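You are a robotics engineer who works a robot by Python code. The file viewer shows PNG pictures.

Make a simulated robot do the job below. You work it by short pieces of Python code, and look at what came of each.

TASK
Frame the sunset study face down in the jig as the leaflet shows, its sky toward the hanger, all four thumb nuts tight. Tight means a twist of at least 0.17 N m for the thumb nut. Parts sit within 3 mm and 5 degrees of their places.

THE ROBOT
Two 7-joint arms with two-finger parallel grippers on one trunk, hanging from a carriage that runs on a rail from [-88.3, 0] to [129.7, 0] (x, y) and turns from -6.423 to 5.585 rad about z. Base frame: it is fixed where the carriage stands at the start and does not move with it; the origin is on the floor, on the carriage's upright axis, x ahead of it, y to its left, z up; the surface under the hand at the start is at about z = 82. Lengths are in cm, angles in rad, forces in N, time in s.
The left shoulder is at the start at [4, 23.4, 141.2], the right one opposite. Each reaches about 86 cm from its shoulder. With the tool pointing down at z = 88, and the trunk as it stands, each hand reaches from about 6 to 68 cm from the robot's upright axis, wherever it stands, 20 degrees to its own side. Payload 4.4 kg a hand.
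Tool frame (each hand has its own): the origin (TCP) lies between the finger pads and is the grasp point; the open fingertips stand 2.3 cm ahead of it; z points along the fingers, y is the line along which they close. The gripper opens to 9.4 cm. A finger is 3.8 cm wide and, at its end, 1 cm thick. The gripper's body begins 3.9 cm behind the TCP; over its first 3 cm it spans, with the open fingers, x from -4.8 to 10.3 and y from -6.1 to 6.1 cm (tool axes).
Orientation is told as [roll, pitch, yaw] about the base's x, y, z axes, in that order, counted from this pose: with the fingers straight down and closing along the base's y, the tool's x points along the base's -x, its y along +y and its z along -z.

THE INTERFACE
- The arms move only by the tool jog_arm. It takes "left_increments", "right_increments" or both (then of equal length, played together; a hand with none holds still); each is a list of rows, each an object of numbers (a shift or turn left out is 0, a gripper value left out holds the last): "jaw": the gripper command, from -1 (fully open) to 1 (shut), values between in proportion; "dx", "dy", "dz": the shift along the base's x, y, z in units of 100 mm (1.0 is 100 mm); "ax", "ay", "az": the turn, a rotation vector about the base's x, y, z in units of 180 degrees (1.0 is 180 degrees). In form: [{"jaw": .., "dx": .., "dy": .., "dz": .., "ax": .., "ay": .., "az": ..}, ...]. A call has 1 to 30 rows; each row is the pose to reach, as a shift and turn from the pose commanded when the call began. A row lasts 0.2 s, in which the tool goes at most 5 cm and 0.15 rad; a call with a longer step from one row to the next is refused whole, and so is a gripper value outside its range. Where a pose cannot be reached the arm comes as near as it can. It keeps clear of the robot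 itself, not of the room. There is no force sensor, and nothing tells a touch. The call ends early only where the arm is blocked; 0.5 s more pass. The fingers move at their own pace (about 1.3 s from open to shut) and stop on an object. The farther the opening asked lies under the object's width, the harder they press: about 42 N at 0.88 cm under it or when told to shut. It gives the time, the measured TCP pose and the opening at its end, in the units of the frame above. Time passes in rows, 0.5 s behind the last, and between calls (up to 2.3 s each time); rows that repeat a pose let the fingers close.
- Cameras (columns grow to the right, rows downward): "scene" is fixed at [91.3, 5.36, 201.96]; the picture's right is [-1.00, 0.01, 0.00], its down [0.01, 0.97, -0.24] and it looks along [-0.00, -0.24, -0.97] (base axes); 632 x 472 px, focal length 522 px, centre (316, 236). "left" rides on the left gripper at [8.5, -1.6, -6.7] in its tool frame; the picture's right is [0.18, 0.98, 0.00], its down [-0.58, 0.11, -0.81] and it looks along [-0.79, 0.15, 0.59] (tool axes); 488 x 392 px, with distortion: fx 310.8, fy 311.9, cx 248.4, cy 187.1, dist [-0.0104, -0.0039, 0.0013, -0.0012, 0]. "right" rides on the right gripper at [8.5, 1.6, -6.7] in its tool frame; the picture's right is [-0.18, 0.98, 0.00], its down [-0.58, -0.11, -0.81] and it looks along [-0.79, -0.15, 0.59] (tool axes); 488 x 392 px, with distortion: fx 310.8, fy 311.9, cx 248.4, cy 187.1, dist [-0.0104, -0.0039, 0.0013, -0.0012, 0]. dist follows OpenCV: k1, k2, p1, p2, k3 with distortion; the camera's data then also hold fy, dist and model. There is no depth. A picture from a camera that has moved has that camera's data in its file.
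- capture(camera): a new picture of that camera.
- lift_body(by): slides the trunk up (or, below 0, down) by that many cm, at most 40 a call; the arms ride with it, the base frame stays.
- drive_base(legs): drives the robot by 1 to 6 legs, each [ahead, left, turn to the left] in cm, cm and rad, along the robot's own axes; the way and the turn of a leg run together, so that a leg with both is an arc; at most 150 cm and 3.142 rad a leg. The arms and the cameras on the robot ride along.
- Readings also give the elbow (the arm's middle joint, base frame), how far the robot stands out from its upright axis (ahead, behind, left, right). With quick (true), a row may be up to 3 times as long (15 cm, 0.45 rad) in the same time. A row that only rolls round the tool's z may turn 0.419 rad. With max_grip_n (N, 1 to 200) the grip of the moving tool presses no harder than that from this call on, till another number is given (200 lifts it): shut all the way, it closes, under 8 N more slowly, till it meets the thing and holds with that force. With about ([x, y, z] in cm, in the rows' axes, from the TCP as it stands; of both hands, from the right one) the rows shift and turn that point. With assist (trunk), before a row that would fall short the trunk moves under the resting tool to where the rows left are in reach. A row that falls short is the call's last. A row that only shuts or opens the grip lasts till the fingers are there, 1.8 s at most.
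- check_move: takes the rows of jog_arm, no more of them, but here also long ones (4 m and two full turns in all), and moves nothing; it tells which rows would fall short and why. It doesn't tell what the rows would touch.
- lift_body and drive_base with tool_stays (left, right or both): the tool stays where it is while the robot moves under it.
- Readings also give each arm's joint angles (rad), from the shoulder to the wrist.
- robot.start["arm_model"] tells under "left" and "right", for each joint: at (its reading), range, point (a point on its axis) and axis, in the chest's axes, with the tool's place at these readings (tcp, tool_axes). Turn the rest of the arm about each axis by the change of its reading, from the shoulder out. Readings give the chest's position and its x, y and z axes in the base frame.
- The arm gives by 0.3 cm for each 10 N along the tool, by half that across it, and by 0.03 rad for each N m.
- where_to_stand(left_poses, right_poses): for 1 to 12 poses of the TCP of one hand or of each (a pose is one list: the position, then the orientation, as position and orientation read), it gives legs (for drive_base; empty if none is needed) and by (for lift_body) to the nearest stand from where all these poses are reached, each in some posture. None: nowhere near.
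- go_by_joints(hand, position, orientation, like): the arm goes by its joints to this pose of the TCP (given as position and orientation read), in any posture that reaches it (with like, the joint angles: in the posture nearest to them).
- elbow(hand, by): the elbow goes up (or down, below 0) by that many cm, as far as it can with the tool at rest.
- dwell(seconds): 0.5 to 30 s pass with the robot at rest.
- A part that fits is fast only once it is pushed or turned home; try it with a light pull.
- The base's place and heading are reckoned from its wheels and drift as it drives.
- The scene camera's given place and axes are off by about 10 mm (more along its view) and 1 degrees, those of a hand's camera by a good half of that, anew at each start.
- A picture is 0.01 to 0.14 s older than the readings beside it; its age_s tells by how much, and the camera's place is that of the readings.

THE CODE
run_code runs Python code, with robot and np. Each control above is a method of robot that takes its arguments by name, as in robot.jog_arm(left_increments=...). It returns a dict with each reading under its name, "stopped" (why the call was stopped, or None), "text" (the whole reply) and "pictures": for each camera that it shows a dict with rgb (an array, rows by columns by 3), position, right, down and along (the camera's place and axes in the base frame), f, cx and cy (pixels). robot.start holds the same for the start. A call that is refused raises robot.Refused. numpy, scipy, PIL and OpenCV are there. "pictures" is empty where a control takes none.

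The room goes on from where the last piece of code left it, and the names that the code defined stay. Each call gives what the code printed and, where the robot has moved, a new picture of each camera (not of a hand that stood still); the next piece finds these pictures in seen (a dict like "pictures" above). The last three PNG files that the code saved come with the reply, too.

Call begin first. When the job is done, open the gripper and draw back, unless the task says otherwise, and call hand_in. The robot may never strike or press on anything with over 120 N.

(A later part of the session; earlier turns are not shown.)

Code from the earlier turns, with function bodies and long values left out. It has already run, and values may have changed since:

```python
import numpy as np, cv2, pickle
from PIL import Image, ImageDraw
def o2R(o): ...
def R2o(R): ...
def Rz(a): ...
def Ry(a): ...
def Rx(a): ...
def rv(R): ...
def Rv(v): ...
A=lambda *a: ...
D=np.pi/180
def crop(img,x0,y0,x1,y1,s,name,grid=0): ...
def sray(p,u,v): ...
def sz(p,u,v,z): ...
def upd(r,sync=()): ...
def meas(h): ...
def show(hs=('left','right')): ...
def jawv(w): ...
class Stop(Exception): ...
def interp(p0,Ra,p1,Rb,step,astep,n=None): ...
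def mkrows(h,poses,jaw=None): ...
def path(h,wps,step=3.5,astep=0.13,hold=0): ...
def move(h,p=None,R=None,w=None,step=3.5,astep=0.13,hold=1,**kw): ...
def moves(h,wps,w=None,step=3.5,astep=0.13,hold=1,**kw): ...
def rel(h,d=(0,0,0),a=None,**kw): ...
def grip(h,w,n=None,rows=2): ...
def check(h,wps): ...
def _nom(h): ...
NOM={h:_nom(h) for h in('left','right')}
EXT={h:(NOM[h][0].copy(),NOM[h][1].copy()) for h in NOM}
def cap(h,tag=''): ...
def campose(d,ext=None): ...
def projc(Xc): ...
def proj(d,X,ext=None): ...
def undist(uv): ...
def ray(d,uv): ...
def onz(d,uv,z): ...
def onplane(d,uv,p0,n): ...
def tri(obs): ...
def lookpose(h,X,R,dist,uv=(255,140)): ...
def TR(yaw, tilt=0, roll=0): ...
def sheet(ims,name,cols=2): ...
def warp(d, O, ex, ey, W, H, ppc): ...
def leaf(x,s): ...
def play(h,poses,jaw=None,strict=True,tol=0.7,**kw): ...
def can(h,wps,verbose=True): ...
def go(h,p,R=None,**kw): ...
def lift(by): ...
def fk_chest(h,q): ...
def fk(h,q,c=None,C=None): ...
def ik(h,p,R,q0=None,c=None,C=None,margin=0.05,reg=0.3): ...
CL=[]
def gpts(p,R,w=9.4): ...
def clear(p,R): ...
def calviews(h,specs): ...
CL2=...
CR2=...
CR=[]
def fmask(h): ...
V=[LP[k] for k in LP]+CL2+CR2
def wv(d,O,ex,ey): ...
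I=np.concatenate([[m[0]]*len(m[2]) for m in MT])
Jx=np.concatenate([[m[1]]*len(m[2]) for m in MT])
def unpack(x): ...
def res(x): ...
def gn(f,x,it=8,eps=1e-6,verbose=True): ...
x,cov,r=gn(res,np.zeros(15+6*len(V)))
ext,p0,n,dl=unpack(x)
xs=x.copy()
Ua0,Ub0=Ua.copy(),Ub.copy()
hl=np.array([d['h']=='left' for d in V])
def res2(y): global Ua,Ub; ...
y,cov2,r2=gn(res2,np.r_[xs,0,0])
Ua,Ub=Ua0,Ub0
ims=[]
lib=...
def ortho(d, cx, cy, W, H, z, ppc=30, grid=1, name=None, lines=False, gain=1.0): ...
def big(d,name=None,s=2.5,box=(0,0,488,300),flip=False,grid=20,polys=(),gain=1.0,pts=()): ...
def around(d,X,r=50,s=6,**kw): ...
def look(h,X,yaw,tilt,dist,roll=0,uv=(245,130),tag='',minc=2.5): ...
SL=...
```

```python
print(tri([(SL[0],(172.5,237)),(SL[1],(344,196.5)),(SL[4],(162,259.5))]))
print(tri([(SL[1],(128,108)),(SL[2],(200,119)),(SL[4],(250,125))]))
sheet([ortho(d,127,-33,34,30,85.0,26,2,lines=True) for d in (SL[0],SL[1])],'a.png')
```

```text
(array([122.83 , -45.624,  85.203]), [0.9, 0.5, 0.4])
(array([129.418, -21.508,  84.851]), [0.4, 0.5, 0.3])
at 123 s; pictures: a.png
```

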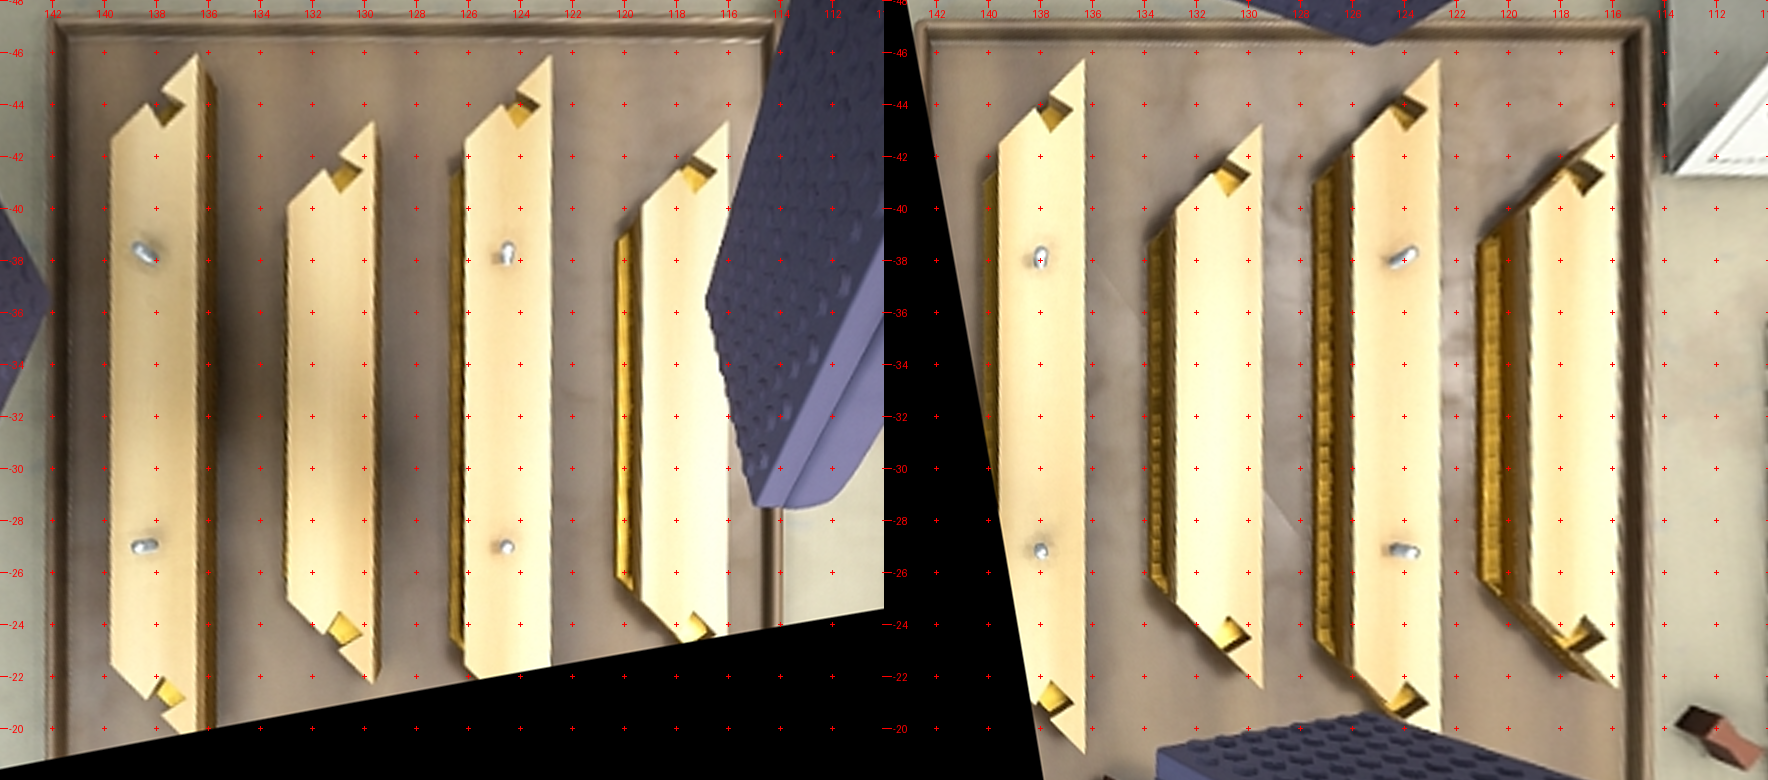

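```python
lib=r'''
from scipy.ndimage import map_coordinates, gaussian_filter1d
def gmask(d):
    if 'mask' in d: return d['mask']
    m=np.full((392,488),255,np.uint8); w=d['w']
    for s in(-1,1):
        for (y0,y1,z0,z1) in((-0.05,1.15,0.3,2.35),(-0.05,2.1,-3.0,1.0)):
            B=np.array([(x,s*(w/2+y),z) for x in(-1.95,1.95) for y in(y0,y1) for z in(z0,z1)])
            uv=proj(d,d['t']+B@d['R'].T); cv2.fillConvexPoly(m,cv2.convexHull(np.clip(uv,-2000,2000).astype(np.int32)),0)
    ya,yb=(254,291) if d['h']=='left' else (293,262)
    cv2.fillPoly(m,[np.array([(0,ya),(488,yb),(488,392),(0,392)],np.int32)],0)
    m=cv2.erode(m,np.ones((5,5),np.uint8)); m[:3]=0;m[:,:3]=0;m[:,-3:]=0
    d['mask']=m; return m
def pert(d,e):
    dd=dict(d); dd['t']=d['t']+e[:3]; dd['R']=Rv(e[3:])@d['R']; return dd
def efit(model,p0,views,sig,searches=(6,3,2),psig=(0.06,0.0017),thr=6,verbose=True,space=2.5,usemask=True):
    # model(params,d)-> list of (P0,P1,pol); pol +1: brighter on the left of P0->P1 as seen from +z ... handled through an inside point
    keys=list(p0); free=[k for k in keys if k in sig]; x=np.r_[[p0[k] for k in free],np.zeros(6*len(views))].astype(float); nf=len(free)
    def P(x):
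        p=dict(p0); p.update(zip(free,x[:nf])); return p
    imgs=[cv2.GaussianBlur(d['rgb'].astype(np.float32),(0,0),0.6) for d in views]
    for sr in searches:
        obs=[]
        for vi,d in enumerate(views):
            dd=pert(d,x[nf+6*vi:nf+6*vi+6]); segs=model(P(x),d); m=gmask(d); c,Rc=campose(dd); O=[]
            for si,sg in enumerate(segs):
                if sg is None or (len(sg)>3 and not sg[3]): continue
                a,b=A(sg[0]),A(sg[1])
                if min(((a-c)@Rc)[2],((b-c)@Rc)[2])<1: continue
                L=np.linalg.norm(np.diff(proj(dd,np.array([a,b])),axis=0)); n=int(min(40,max(1,L/space)))
                ts=(np.arange(n)+.5)/n; X=a+(b-a)*ts[:,None]; uv=proj(dd,X); tg=proj(dd,X+(b-a)*1e-3)-uv; tg/=np.linalg.norm(tg,axis=1)[:,None]+1e-12; nm=np.c_[-tg[:,1],tg[:,0]]
                pol=None
                if len(sg)>2 and sg[2] is not None: pol=np.sign(((proj(dd,X+A(sg[2])*0.01)-uv)*nm).sum(1))
                ss=np.arange(-sr-1,sr+1.01,0.25)
                for k in range(n):
                    ok=True
                    for e in(-1.5,1.5):
                        q=uv[k]+nm[k]*e
                        if not(2<q[0]<485 and 2<q[1]<389) or (usemask and m[int(q[1]),int(q[0])]==0): ok=False
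                    if not ok: continue
                    Q=uv[k]+ss[:,None,None]*nm[k]+np.array([-1,0,1.])[None,:,None]*tg[k]
                    pr=np.stack([map_coordinates(imgs[vi][:,:,ch],[Q[...,1],Q[...,0]],order=1,mode='nearest').mean(1) for ch in range(3)],1)
                    g=gaussian_filter1d(pr,2,axis=0,order=1,mode='nearest')*4
                    s=np.linalg.norm(g,axis=1)/1.732
                    if pol is not None: s=s*(g.sum(1)*pol[k]>0)
                    sw=s*np.exp(-0.5*(ss/(1.5*sr))**2); j=4+np.argmax(sw[4:-4])
                    while 0<j<len(s)-1 and max(s[j-1],s[j+1])>s[j]: j+=1 if s[j+1]>s[j-1] else -1
                    if s[j]<thr or j<2 or j>len(s)-3: continue
                    off=ss[j]+0.25*0.5*(s[j-1]-s[j+1])/(s[j-1]-2*s[j]+s[j+1]-1e-9)
                    O.append((si,ts[k],*(uv[k]+nm[k]*off),*nm[k]))
            obs.append(np.array(O).reshape(-1,6))
        def raw(x):
            out=[]; p=P(x)
            for vi,(d,O) in enumerate(zip(views,obs)):
                if not len(O): continue
                segs=model(p,d); a=np.array([s[0] for s in segs],float); b=np.array([s[1] for s in segs],float); si=O[:,0].astype(int)
                uv=proj(pert(d,x[nf+6*vi:nf+6*vi+6]),a[si]+(b-a)[si]*O[:,1:2]); out.append(((uv-O[:,2:4])*O[:,4:6]).sum(1))
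            return np.concatenate(out) if out else np.zeros(0)
        S=np.r_[[sig[k] for k in free],np.tile([psig[0]]*3+[psig[1]]*3,len(views))]; xp=np.r_[[p0[k] for k in free],np.zeros(6*len(views))]
        for it in range(6):
            r=raw(x)
            if it%3==0:
                Jm=np.empty((len(r),len(x)))
                for i in range(len(x)):
                    y=x.copy(); y[i]+=1e-5; Jm[:,i]=(raw(y)-r)/1e-5
            c_=max(0.6,sr/2/(it+1)); w=1/(1+(r/c_)**2)/0.8**2
            H=Jm.T@(Jm*w[:,None])+np.diag(1/S**2); x=x-np.linalg.solve(H,Jm.T@(w*r)+(x-xp)/S**2)
    r=raw(x); sd=np.sqrt(np.diag(np.linalg.inv(H))); p=P(x)
    if verbose: print('n',len(r),'med px %.2f'%(np.median(np.abs(r)) if len(r) else -1),' '.join('%s=%.3f(%.3f)'%(k,p[k],s) for k,s in zip(free,sd)))
    return p,[pert(d,x[nf+6*i:nf+6*i+6]) for i,d in enumerate(views)]
def wires(model,p,d): return [np.array([s[0],s[1]]) for s in model(p,d) if len(s)<4 or s[3]]
def T2(x,y,a,z=0):
    R=Rz(a*D); t=A(x,y,z); return lambda *v: t+R@A(*v)
def topedges(poly,d,bright=True,trim=0.1,faronly=False,skip=()):
    # poly: CCW list of 3D points of a level top face
    c=campose(d)[0]; out=[]; n=len(poly)
    for i in range(n):
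        if i in skip: continue
        a,b=poly[i],poly[(i+1)%n]; t=(b-a)/np.linalg.norm(b-a); inn=np.cross([0,0,1],t); far=(c-a)@inn>0.3
        out.append((a+t*trim,b-t*trim,None if bright is None else (inn if bright else -inn),far or not faronly))
    return out
def railpoly(L,W,nc,nw,nd,ne):
    # outer edge on v=0, body toward +v; CCW. notch centre nc along mitre from the tip, waist nw, depth nd, end width ne
    s=np.sqrt(.5); tip=A(L/2,0,0); m=A(-s,s,0); i_=A(-s,-s,0)
    Rr=[tip,tip+m*(nc-nw/2),tip+m*(nc-ne/2)+i_*nd,tip+m*(nc+ne/2)+i_*nd,tip+m*(nc+nw/2),A(L/2-W,W,0)]
    return Rr+[q*A(-1,1,1) for q in Rr[::-1]]
'''
open('lib8.py','w').write(lib); exec(lib)
def m_rails(p,d):
    out=[]
    for i in range(4):
        T=T2(p['x%d'%i],p['y%d'%i],p['a%d'%i],p['z']); L=p['L'] if i%2==0 else p['S']
        out+=topedges([T(q) for q in railpoly(L,p['W'],p['nc'],p['nw'],p['nd'],p['ne'])],d)
    return out
p0=dict(z=85.15,L=26.6,S=21.6,W=3.3,nc=2.3,nw=0.8,nd=1.0,ne=1.3)
for i,x_ in enumerate((136.35,129.55,122.75,115.95)): p0.update({'x%d'%i:x_,'y%d'%i:-32.45,'a%d'%i:-90})
pr,vv=efit(m_rails,p0,SL,{k:(1 if k[0]=='a' else 0.3) for k in p0},searches=(4,2,1.5))
sheet([big(d,s=2,polys=wires(m_rails,pr,d)) for d in vv[1:]],'a.png')
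def m_jig(p,d):
    T=T2(p['x'],p['y'],p['a']); out=[]
    for sx in(-1,1):
        for sy in(-1,1):
            for (x0,x1,y0,y1) in((p['u0'],p['u1'],p['v0'],p['v1']),(p['s0'],p['s1'],p['t0'],p['t1'])):
                xs=sorted([sx*x0,sx*x1]); ys=sorted([sy*y0,sy*y1])
                poly=[T(xs[0],ys[0],p['zs']),T(xs[1],ys[0],p['zs']),T(xs[1],ys[1],p['zs']),T(xs[0],ys[1],p['zs'])]
                out+=topedges(poly,d,faronly=True,trim=0.3)
    out+=topedges([T(-p['hx'],-p['hy'],p['z']),T(p['hx'],-p['hy'],p['z']),T(p['hx'],p['hy'],p['z']),T(-p['hx'],p['hy'],p['z'])],d,bright=False,faronly=True)
    return out
p0=dict(x=90.7,y=-22.4,a=0,z=84.0,zs=85.2,hx=16.3,hy=13.8,u0=6.2,u1=10.6,v0=11.0,v1=12.6,s0=13.5,s1=15.1,t0=4.2,t1=8.6)
pj,vj=efit(m_jig,p0,CL+CR,{k:0.5 for k in p0},searches=(6,3,1.5))
sheet([big(vj[i],s=2,polys=wires(m_jig,pj,vj[i])) for i in(0,4,8,11)],'b.png')
```

```text
n 1738 med px 0.07 z=85.153(0.057) L=26.718(0.058) S=21.737(0.048) W=3.296(0.008) nc=2.319(0.010) nw=0.764(0.031) nd=1.118(0.009) ne=1.286(0.030) x0=136.384(0.030) y0=-32.369(0.041) a0=-90.067(0.055) x1=129.590(0.031) y1=-32.370(0.040) a1=-90.075(0.061) x2=122.807(0.038) y2=-32.361(0.042) a2=-90.066(0.061) x3=116.015(0.049) y3=-32.352(0.043) a3=-90.084(0.085)
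n 1734 med px 0.08 x=90.649(0.020) y=-22.395(0.025) a=-0.085(0.034) z=83.770(0.050) zs=85.035(0.046) hx=16.476(0.031) hy=13.976(0.027) u0=6.303(0.024) u1=10.696(0.023) v0=11.140(0.028) v1=12.722(0.024) s0=13.500(0.500) s1=15.224(0.028) t0=4.322(0.019) t1=8.701(0.019)
at 123 s; pictures: a.png, b.png
```

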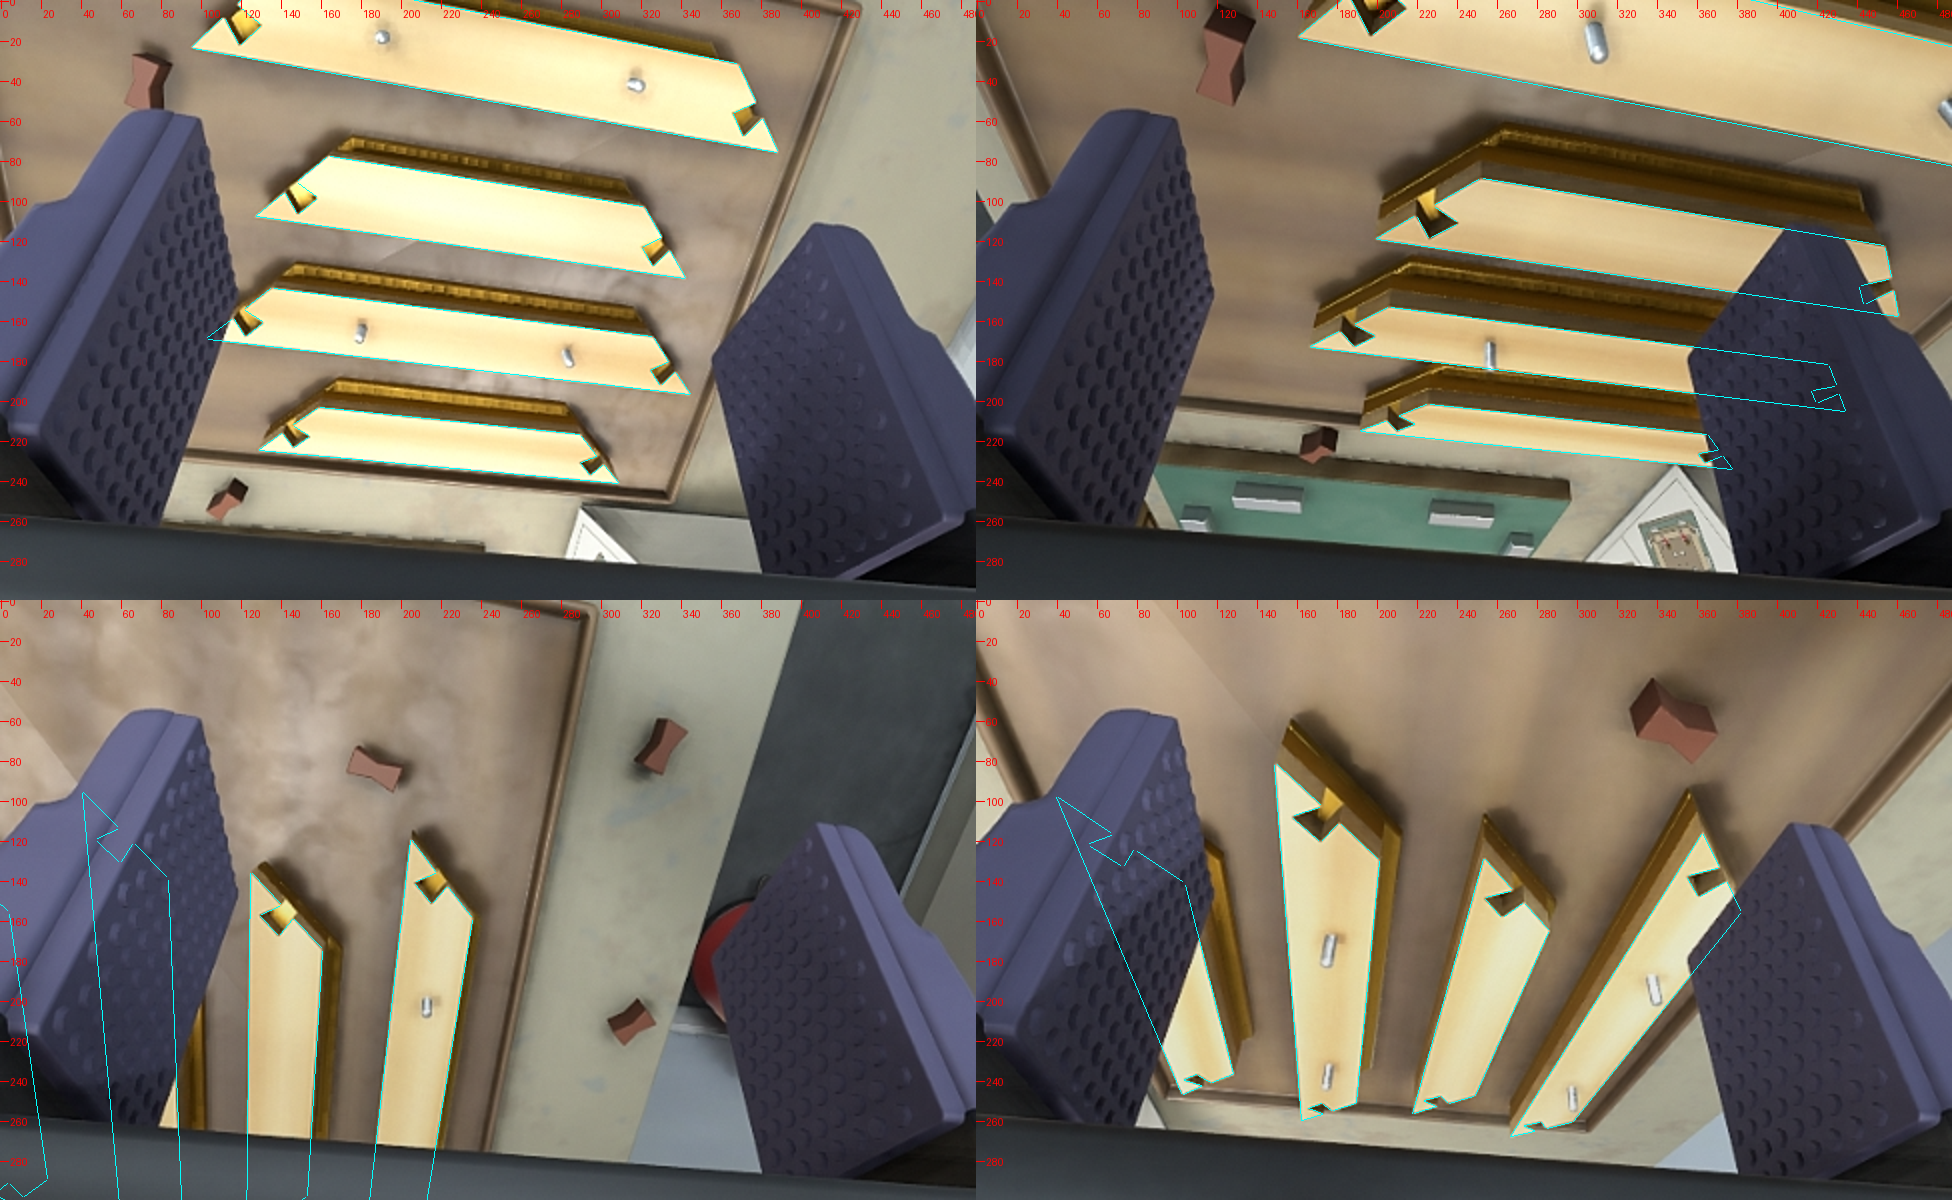

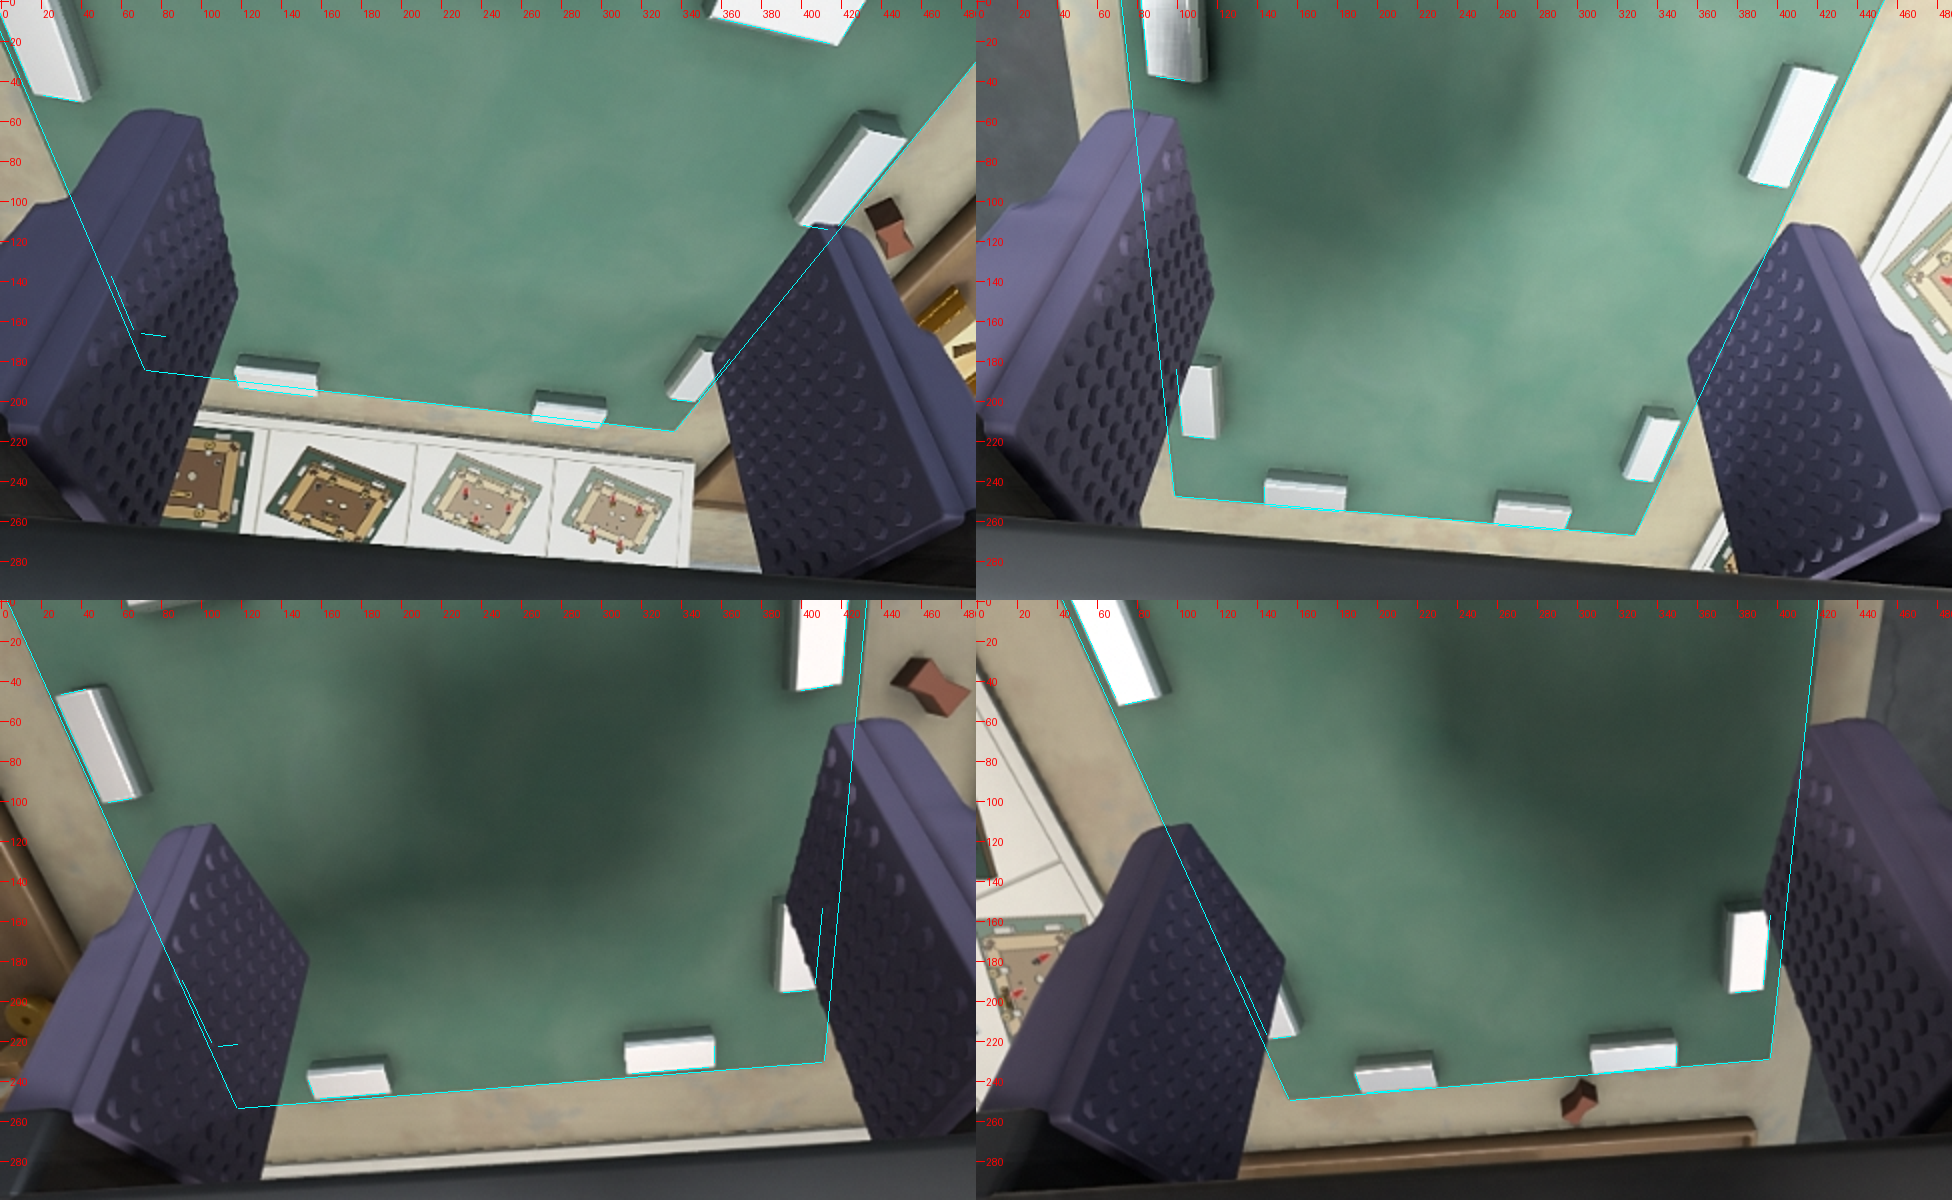

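```python
C1=[look('left',A(124,-21,84.2),-135,0,17,minc=1.5),look('left',A(131,-30,84.2),-180,-12,19,minc=1.5),look('left',A(134,-17,83.5),-90,10,17,minc=1.0)]
go('left',A(125,-30,105),TR(-90))
go('right',A(72,-17,101),TR(-90))
SR=[look('right',A(58,-16,83),-90,25,26),look('right',A(45,-17,83),-90,25,26),look('right',A(56,-33,90),-90,-8,30)]
sheet([big(d,s=2,gain=1.2) for d in C1 if d],'a.png');sheet([big(d,s=2,gain=1.2) for d in SR if d],'b.png'); show()
```

```text
left p [124.96 -30.05 105.04] o(deg) [  0.172   0.344 -89.725] w 9.42 err [-0.04 -0.05  0.04] [ 0.344 -0.171  0.274] q [0.895, 1.253, -1.644, 2.227, 0.93, -1.169, 1.115] elb [149.86, -14.66, 135.81]
right p [ 59.12 -18.3  104.17] o(deg) [  0.286  -7.964 -89.84 ] w 9.4 err [-0.014  0.003  0.09 ] [ 0.036 -0.284  0.2  ] q [0.761, 1.4, -1.911, 2.475, 0.326, -1.07, 1.473] elb [32.31, -10.05, 137.91]
base [91.91, -0.32, -1.561] chest [91.84, 0.08, 145.1] t 138.7
at 139 s; pictures: scene, right, left, a.png, b.png
```

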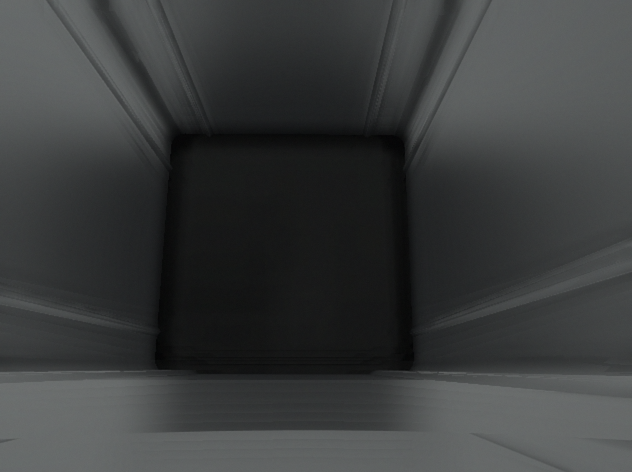

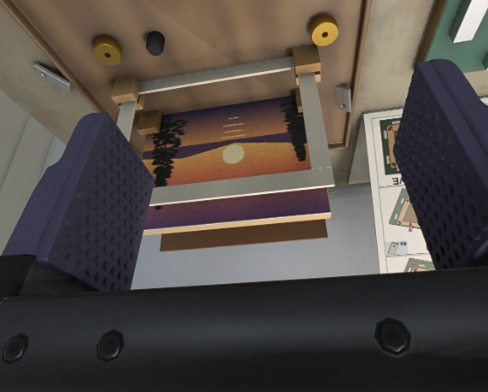

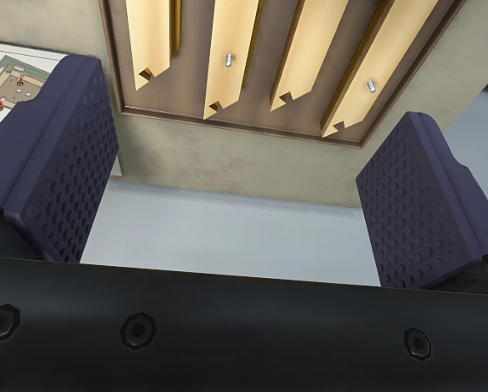

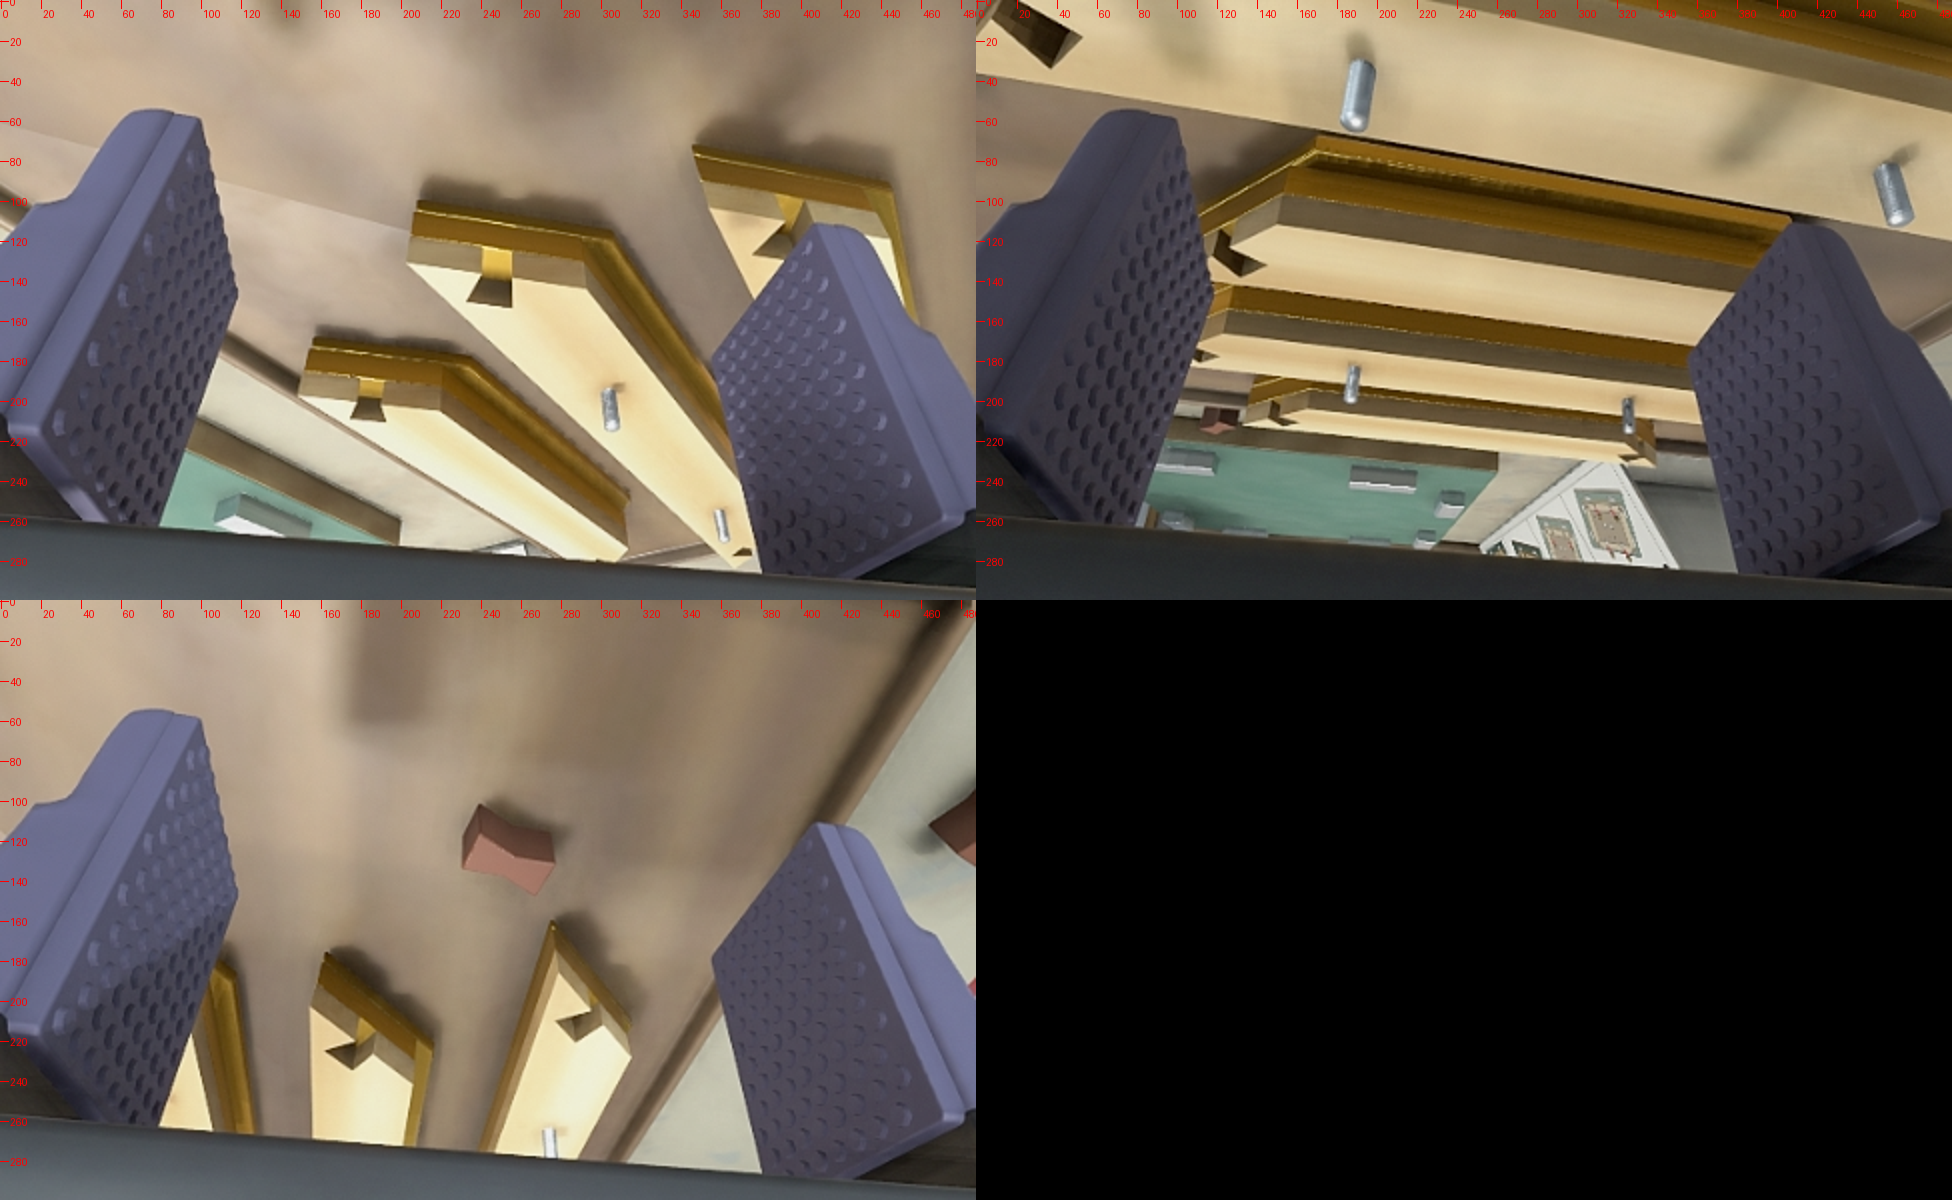

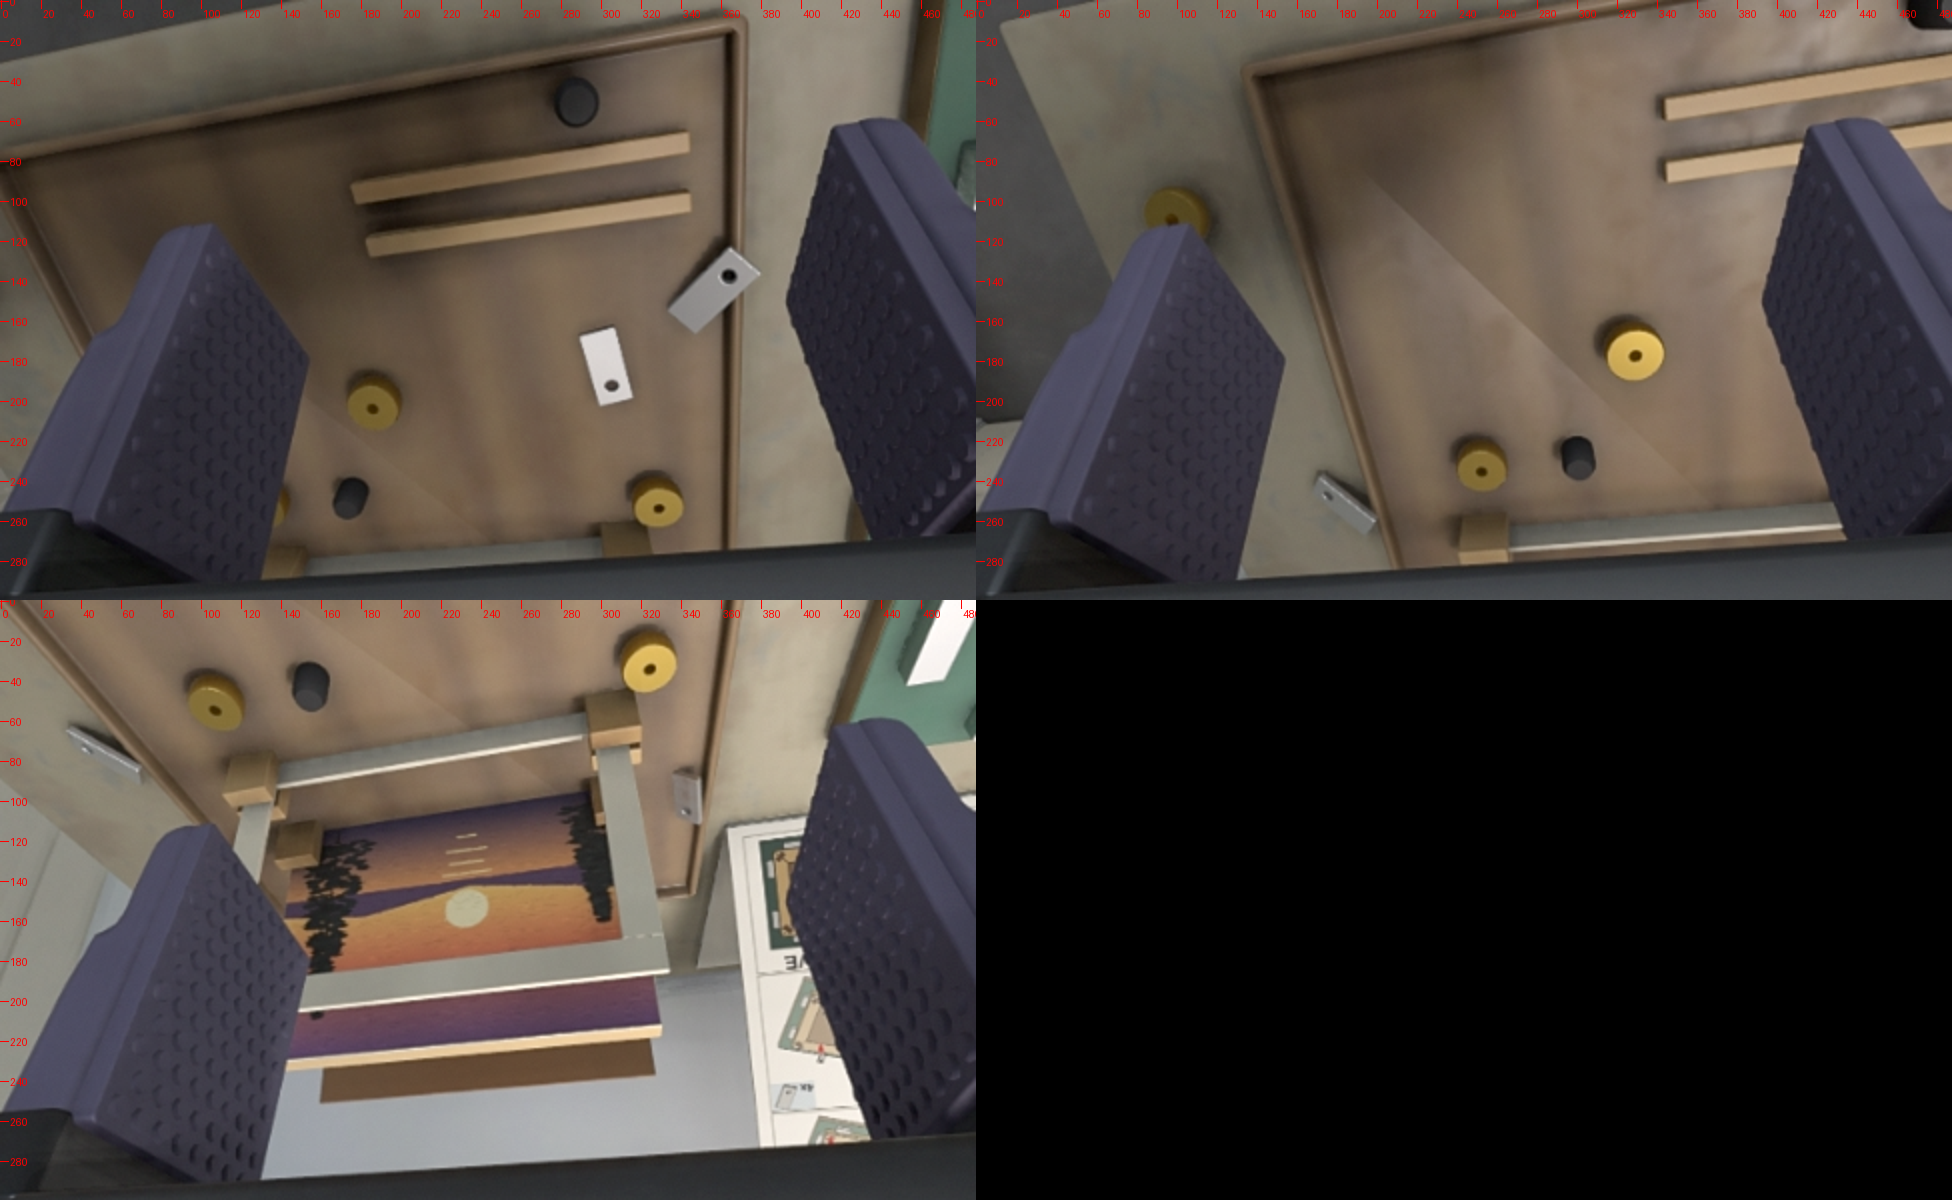

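```python
lib=r'''
def vplane(d,O,ex,a0,a1,z0,z1,ppc=100,grid=0.5,gain=1.0):
    ex=A(ex)/np.linalg.norm(ex); O=A(O[0],O[1],z1)+ex*a0
    img=warp(d,O,ex,(0,0,-1),a1-a0,z1-z0,ppc)
    if gain!=1: img=np.clip(255*(img/255.)**(1/gain),0,255).astype(np.uint8)
    im=Image.fromarray(img); dr=ImageDraw.Draw(im)
    for a in np.arange(np.ceil(a0/grid)*grid,a1,grid):
        u=(a-a0)*ppc; dr.text((u-5,2),'%g'%round(a,2),fill=(255,0,0))
        for z in np.arange(np.ceil(z0/grid)*grid,z1,grid):
            v=(z1-z)*ppc; dr.line([(u-2,v),(u+2,v)],fill=(255,0,0)); dr.line([(u,v-2),(u,v+2)],fill=(255,0,0))
    for z in np.arange(np.ceil(z0/grid)*grid,z1,grid): dr.text((2,(z1-z)*ppc-5),'%g'%round(z,2),fill=(255,0,0))
    return im
def keypoly(L,we,ww): return [A(L/2,-we/2,0),A(L/2,we/2,0),A(0,ww/2,0),A(-L/2,we/2,0),A(-L/2,-we/2,0),A(0,-ww/2,0)]
def prism(poly,H,d,trim=0.08,top=True,bottom=True,vert=True):
    # poly CCW top face (any orientation), body reaches H below it; visible edges only (no occlusion test)
    c=campose(d)[0]; n=len(poly); N=sum(np.cross(poly[i]-poly[0],poly[(i+1)%n]-poly[0]) for i in range(n)); N=N/np.linalg.norm(N); out=[]; vis=[]
    tv=(c-poly[0])@N>0; bv=(c-poly[0]+N*H)@N<0
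    for i in range(n):
        a,b=poly[i],poly[(i+1)%n]; t=(b-a)/np.linalg.norm(b-a); o=np.cross(t,N); s=(c-a)@o/np.linalg.norm(c-a); vis.append(s)
        out.append((a+t*trim,b-t*trim,None,top and (s>0.2 or (tv and s<0)))); out.append((a+t*trim-N*H,b-t*trim-N*H,None,bottom and (s>0.2 or (bv and s<0))))
    for i in range(n):
        a=poly[i]; conv=np.cross(a-poly[i-1],poly[(i+1)%n]-a)@N>0; s0,s1=vis[i-1],vis[i]
        out.append((a-N*trim,a-N*(H-trim),None,vert and conv and ((s0>0.15 and (s1<0 or s1>0.15)) or (s1>0.15 and s0<0))))
    return out
'''
open('lib9.py','w').write(lib); exec(lib)
_,vv=efit(m_rails,pr,C1,{'z':1e-4},searches=(3,1.5))
for d,e in zip(C1,vv): print(e['t']-d['t'],rv(e['R']@d['R'].T)/D)
im1=vplane(vv[0],(122.82,-19.0),(1,-1,0),-0.7,6.5,82,85.8,130,gain=1.4)
def m_key(p,d):
    T=T2(p['x'],p['y'],p['a'],p['z']); return prism([T(q) for q in keypoly(p['L'],p['we'],p['ww'])],p['H'],d)
KV=[vv[2],SL[3],SL[4],SL[2],SL[1]]
print(tri([(vv[2],(230.5,133)),(SL[3],(173.5,85)),(SL[4],(327,67))]),tri([(vv[2],(267.5,147)),(SL[3],(197,95)),(SL[4],(358,81))]))
sheet([im1,around(vv[2],A(134,-17.4,83.5),40,8),around(SL[3],A(134,-17.4,83.5),40,8)],'a.png',2)
def m_jig2(p,d):
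    out=m_jig(p,d); T=T2(p['x'],p['y'],p['a']); c=campose(d)[0]
    for sx in(-1,1):
        for sy in(-1,1):
            for z,k in((p['z'],0),(p['zc'],1)):
                a,b=T(sx*(p['u0']+.3),sy*p['vi'],z),T(sx*(p['u1']-.3),sy*p['vi'],z); out.append((a,b,None,-sy*(c-a)[1]>8))
                a,b=T(sx*p['si'],sy*(p['t0']+.3),z),T(sx*p['si'],sy*(p['t1']-.3),z); out.append((a,b,None,-sx*(c-a)[0]>8))
    return out
p0=dict(pj,vi=10.92,si=13.42,zc=84.8)
pj2,vj2=efit(m_jig2,p0,vj,dict(vi=.3,si=.3,zc=.3),searches=(2,1.5),psig=(0.01,0.0003))
sheet([around(vj2[i],X,35,9,polys=wires(m_jig2,pj2,vj2[i])[:0],gain=1.3) for i,X in((0,A(104.5,-16,84.5)),(12,A(99,-34,84.5)),(5,A(99,-34,84.5)),(13,A(82,-34,84.5)))],'b.png')
```

```text
n 678 med px 0.08 z=85.153(0.000)
[ 0.118 -0.022  0.009] [-0.054  0.032  0.118]
[ 0.041 -0.069  0.064] [0.043 0.02  0.079]
[ 0.075 -0.019 -0.042] [ 0.024 -0.068  0.028]
(array([133.284, -16.77 ,  84.031]), [0.9, 0.2, 0.6]) (array([135.414, -17.231,  84.195]), [0.4, 0.4, 0.7])
n 3049 med px 0.11 vi=10.998(0.005) si=13.492(0.005) zc=84.711(0.007)
at 139 s; pictures: a.png, b.png
```

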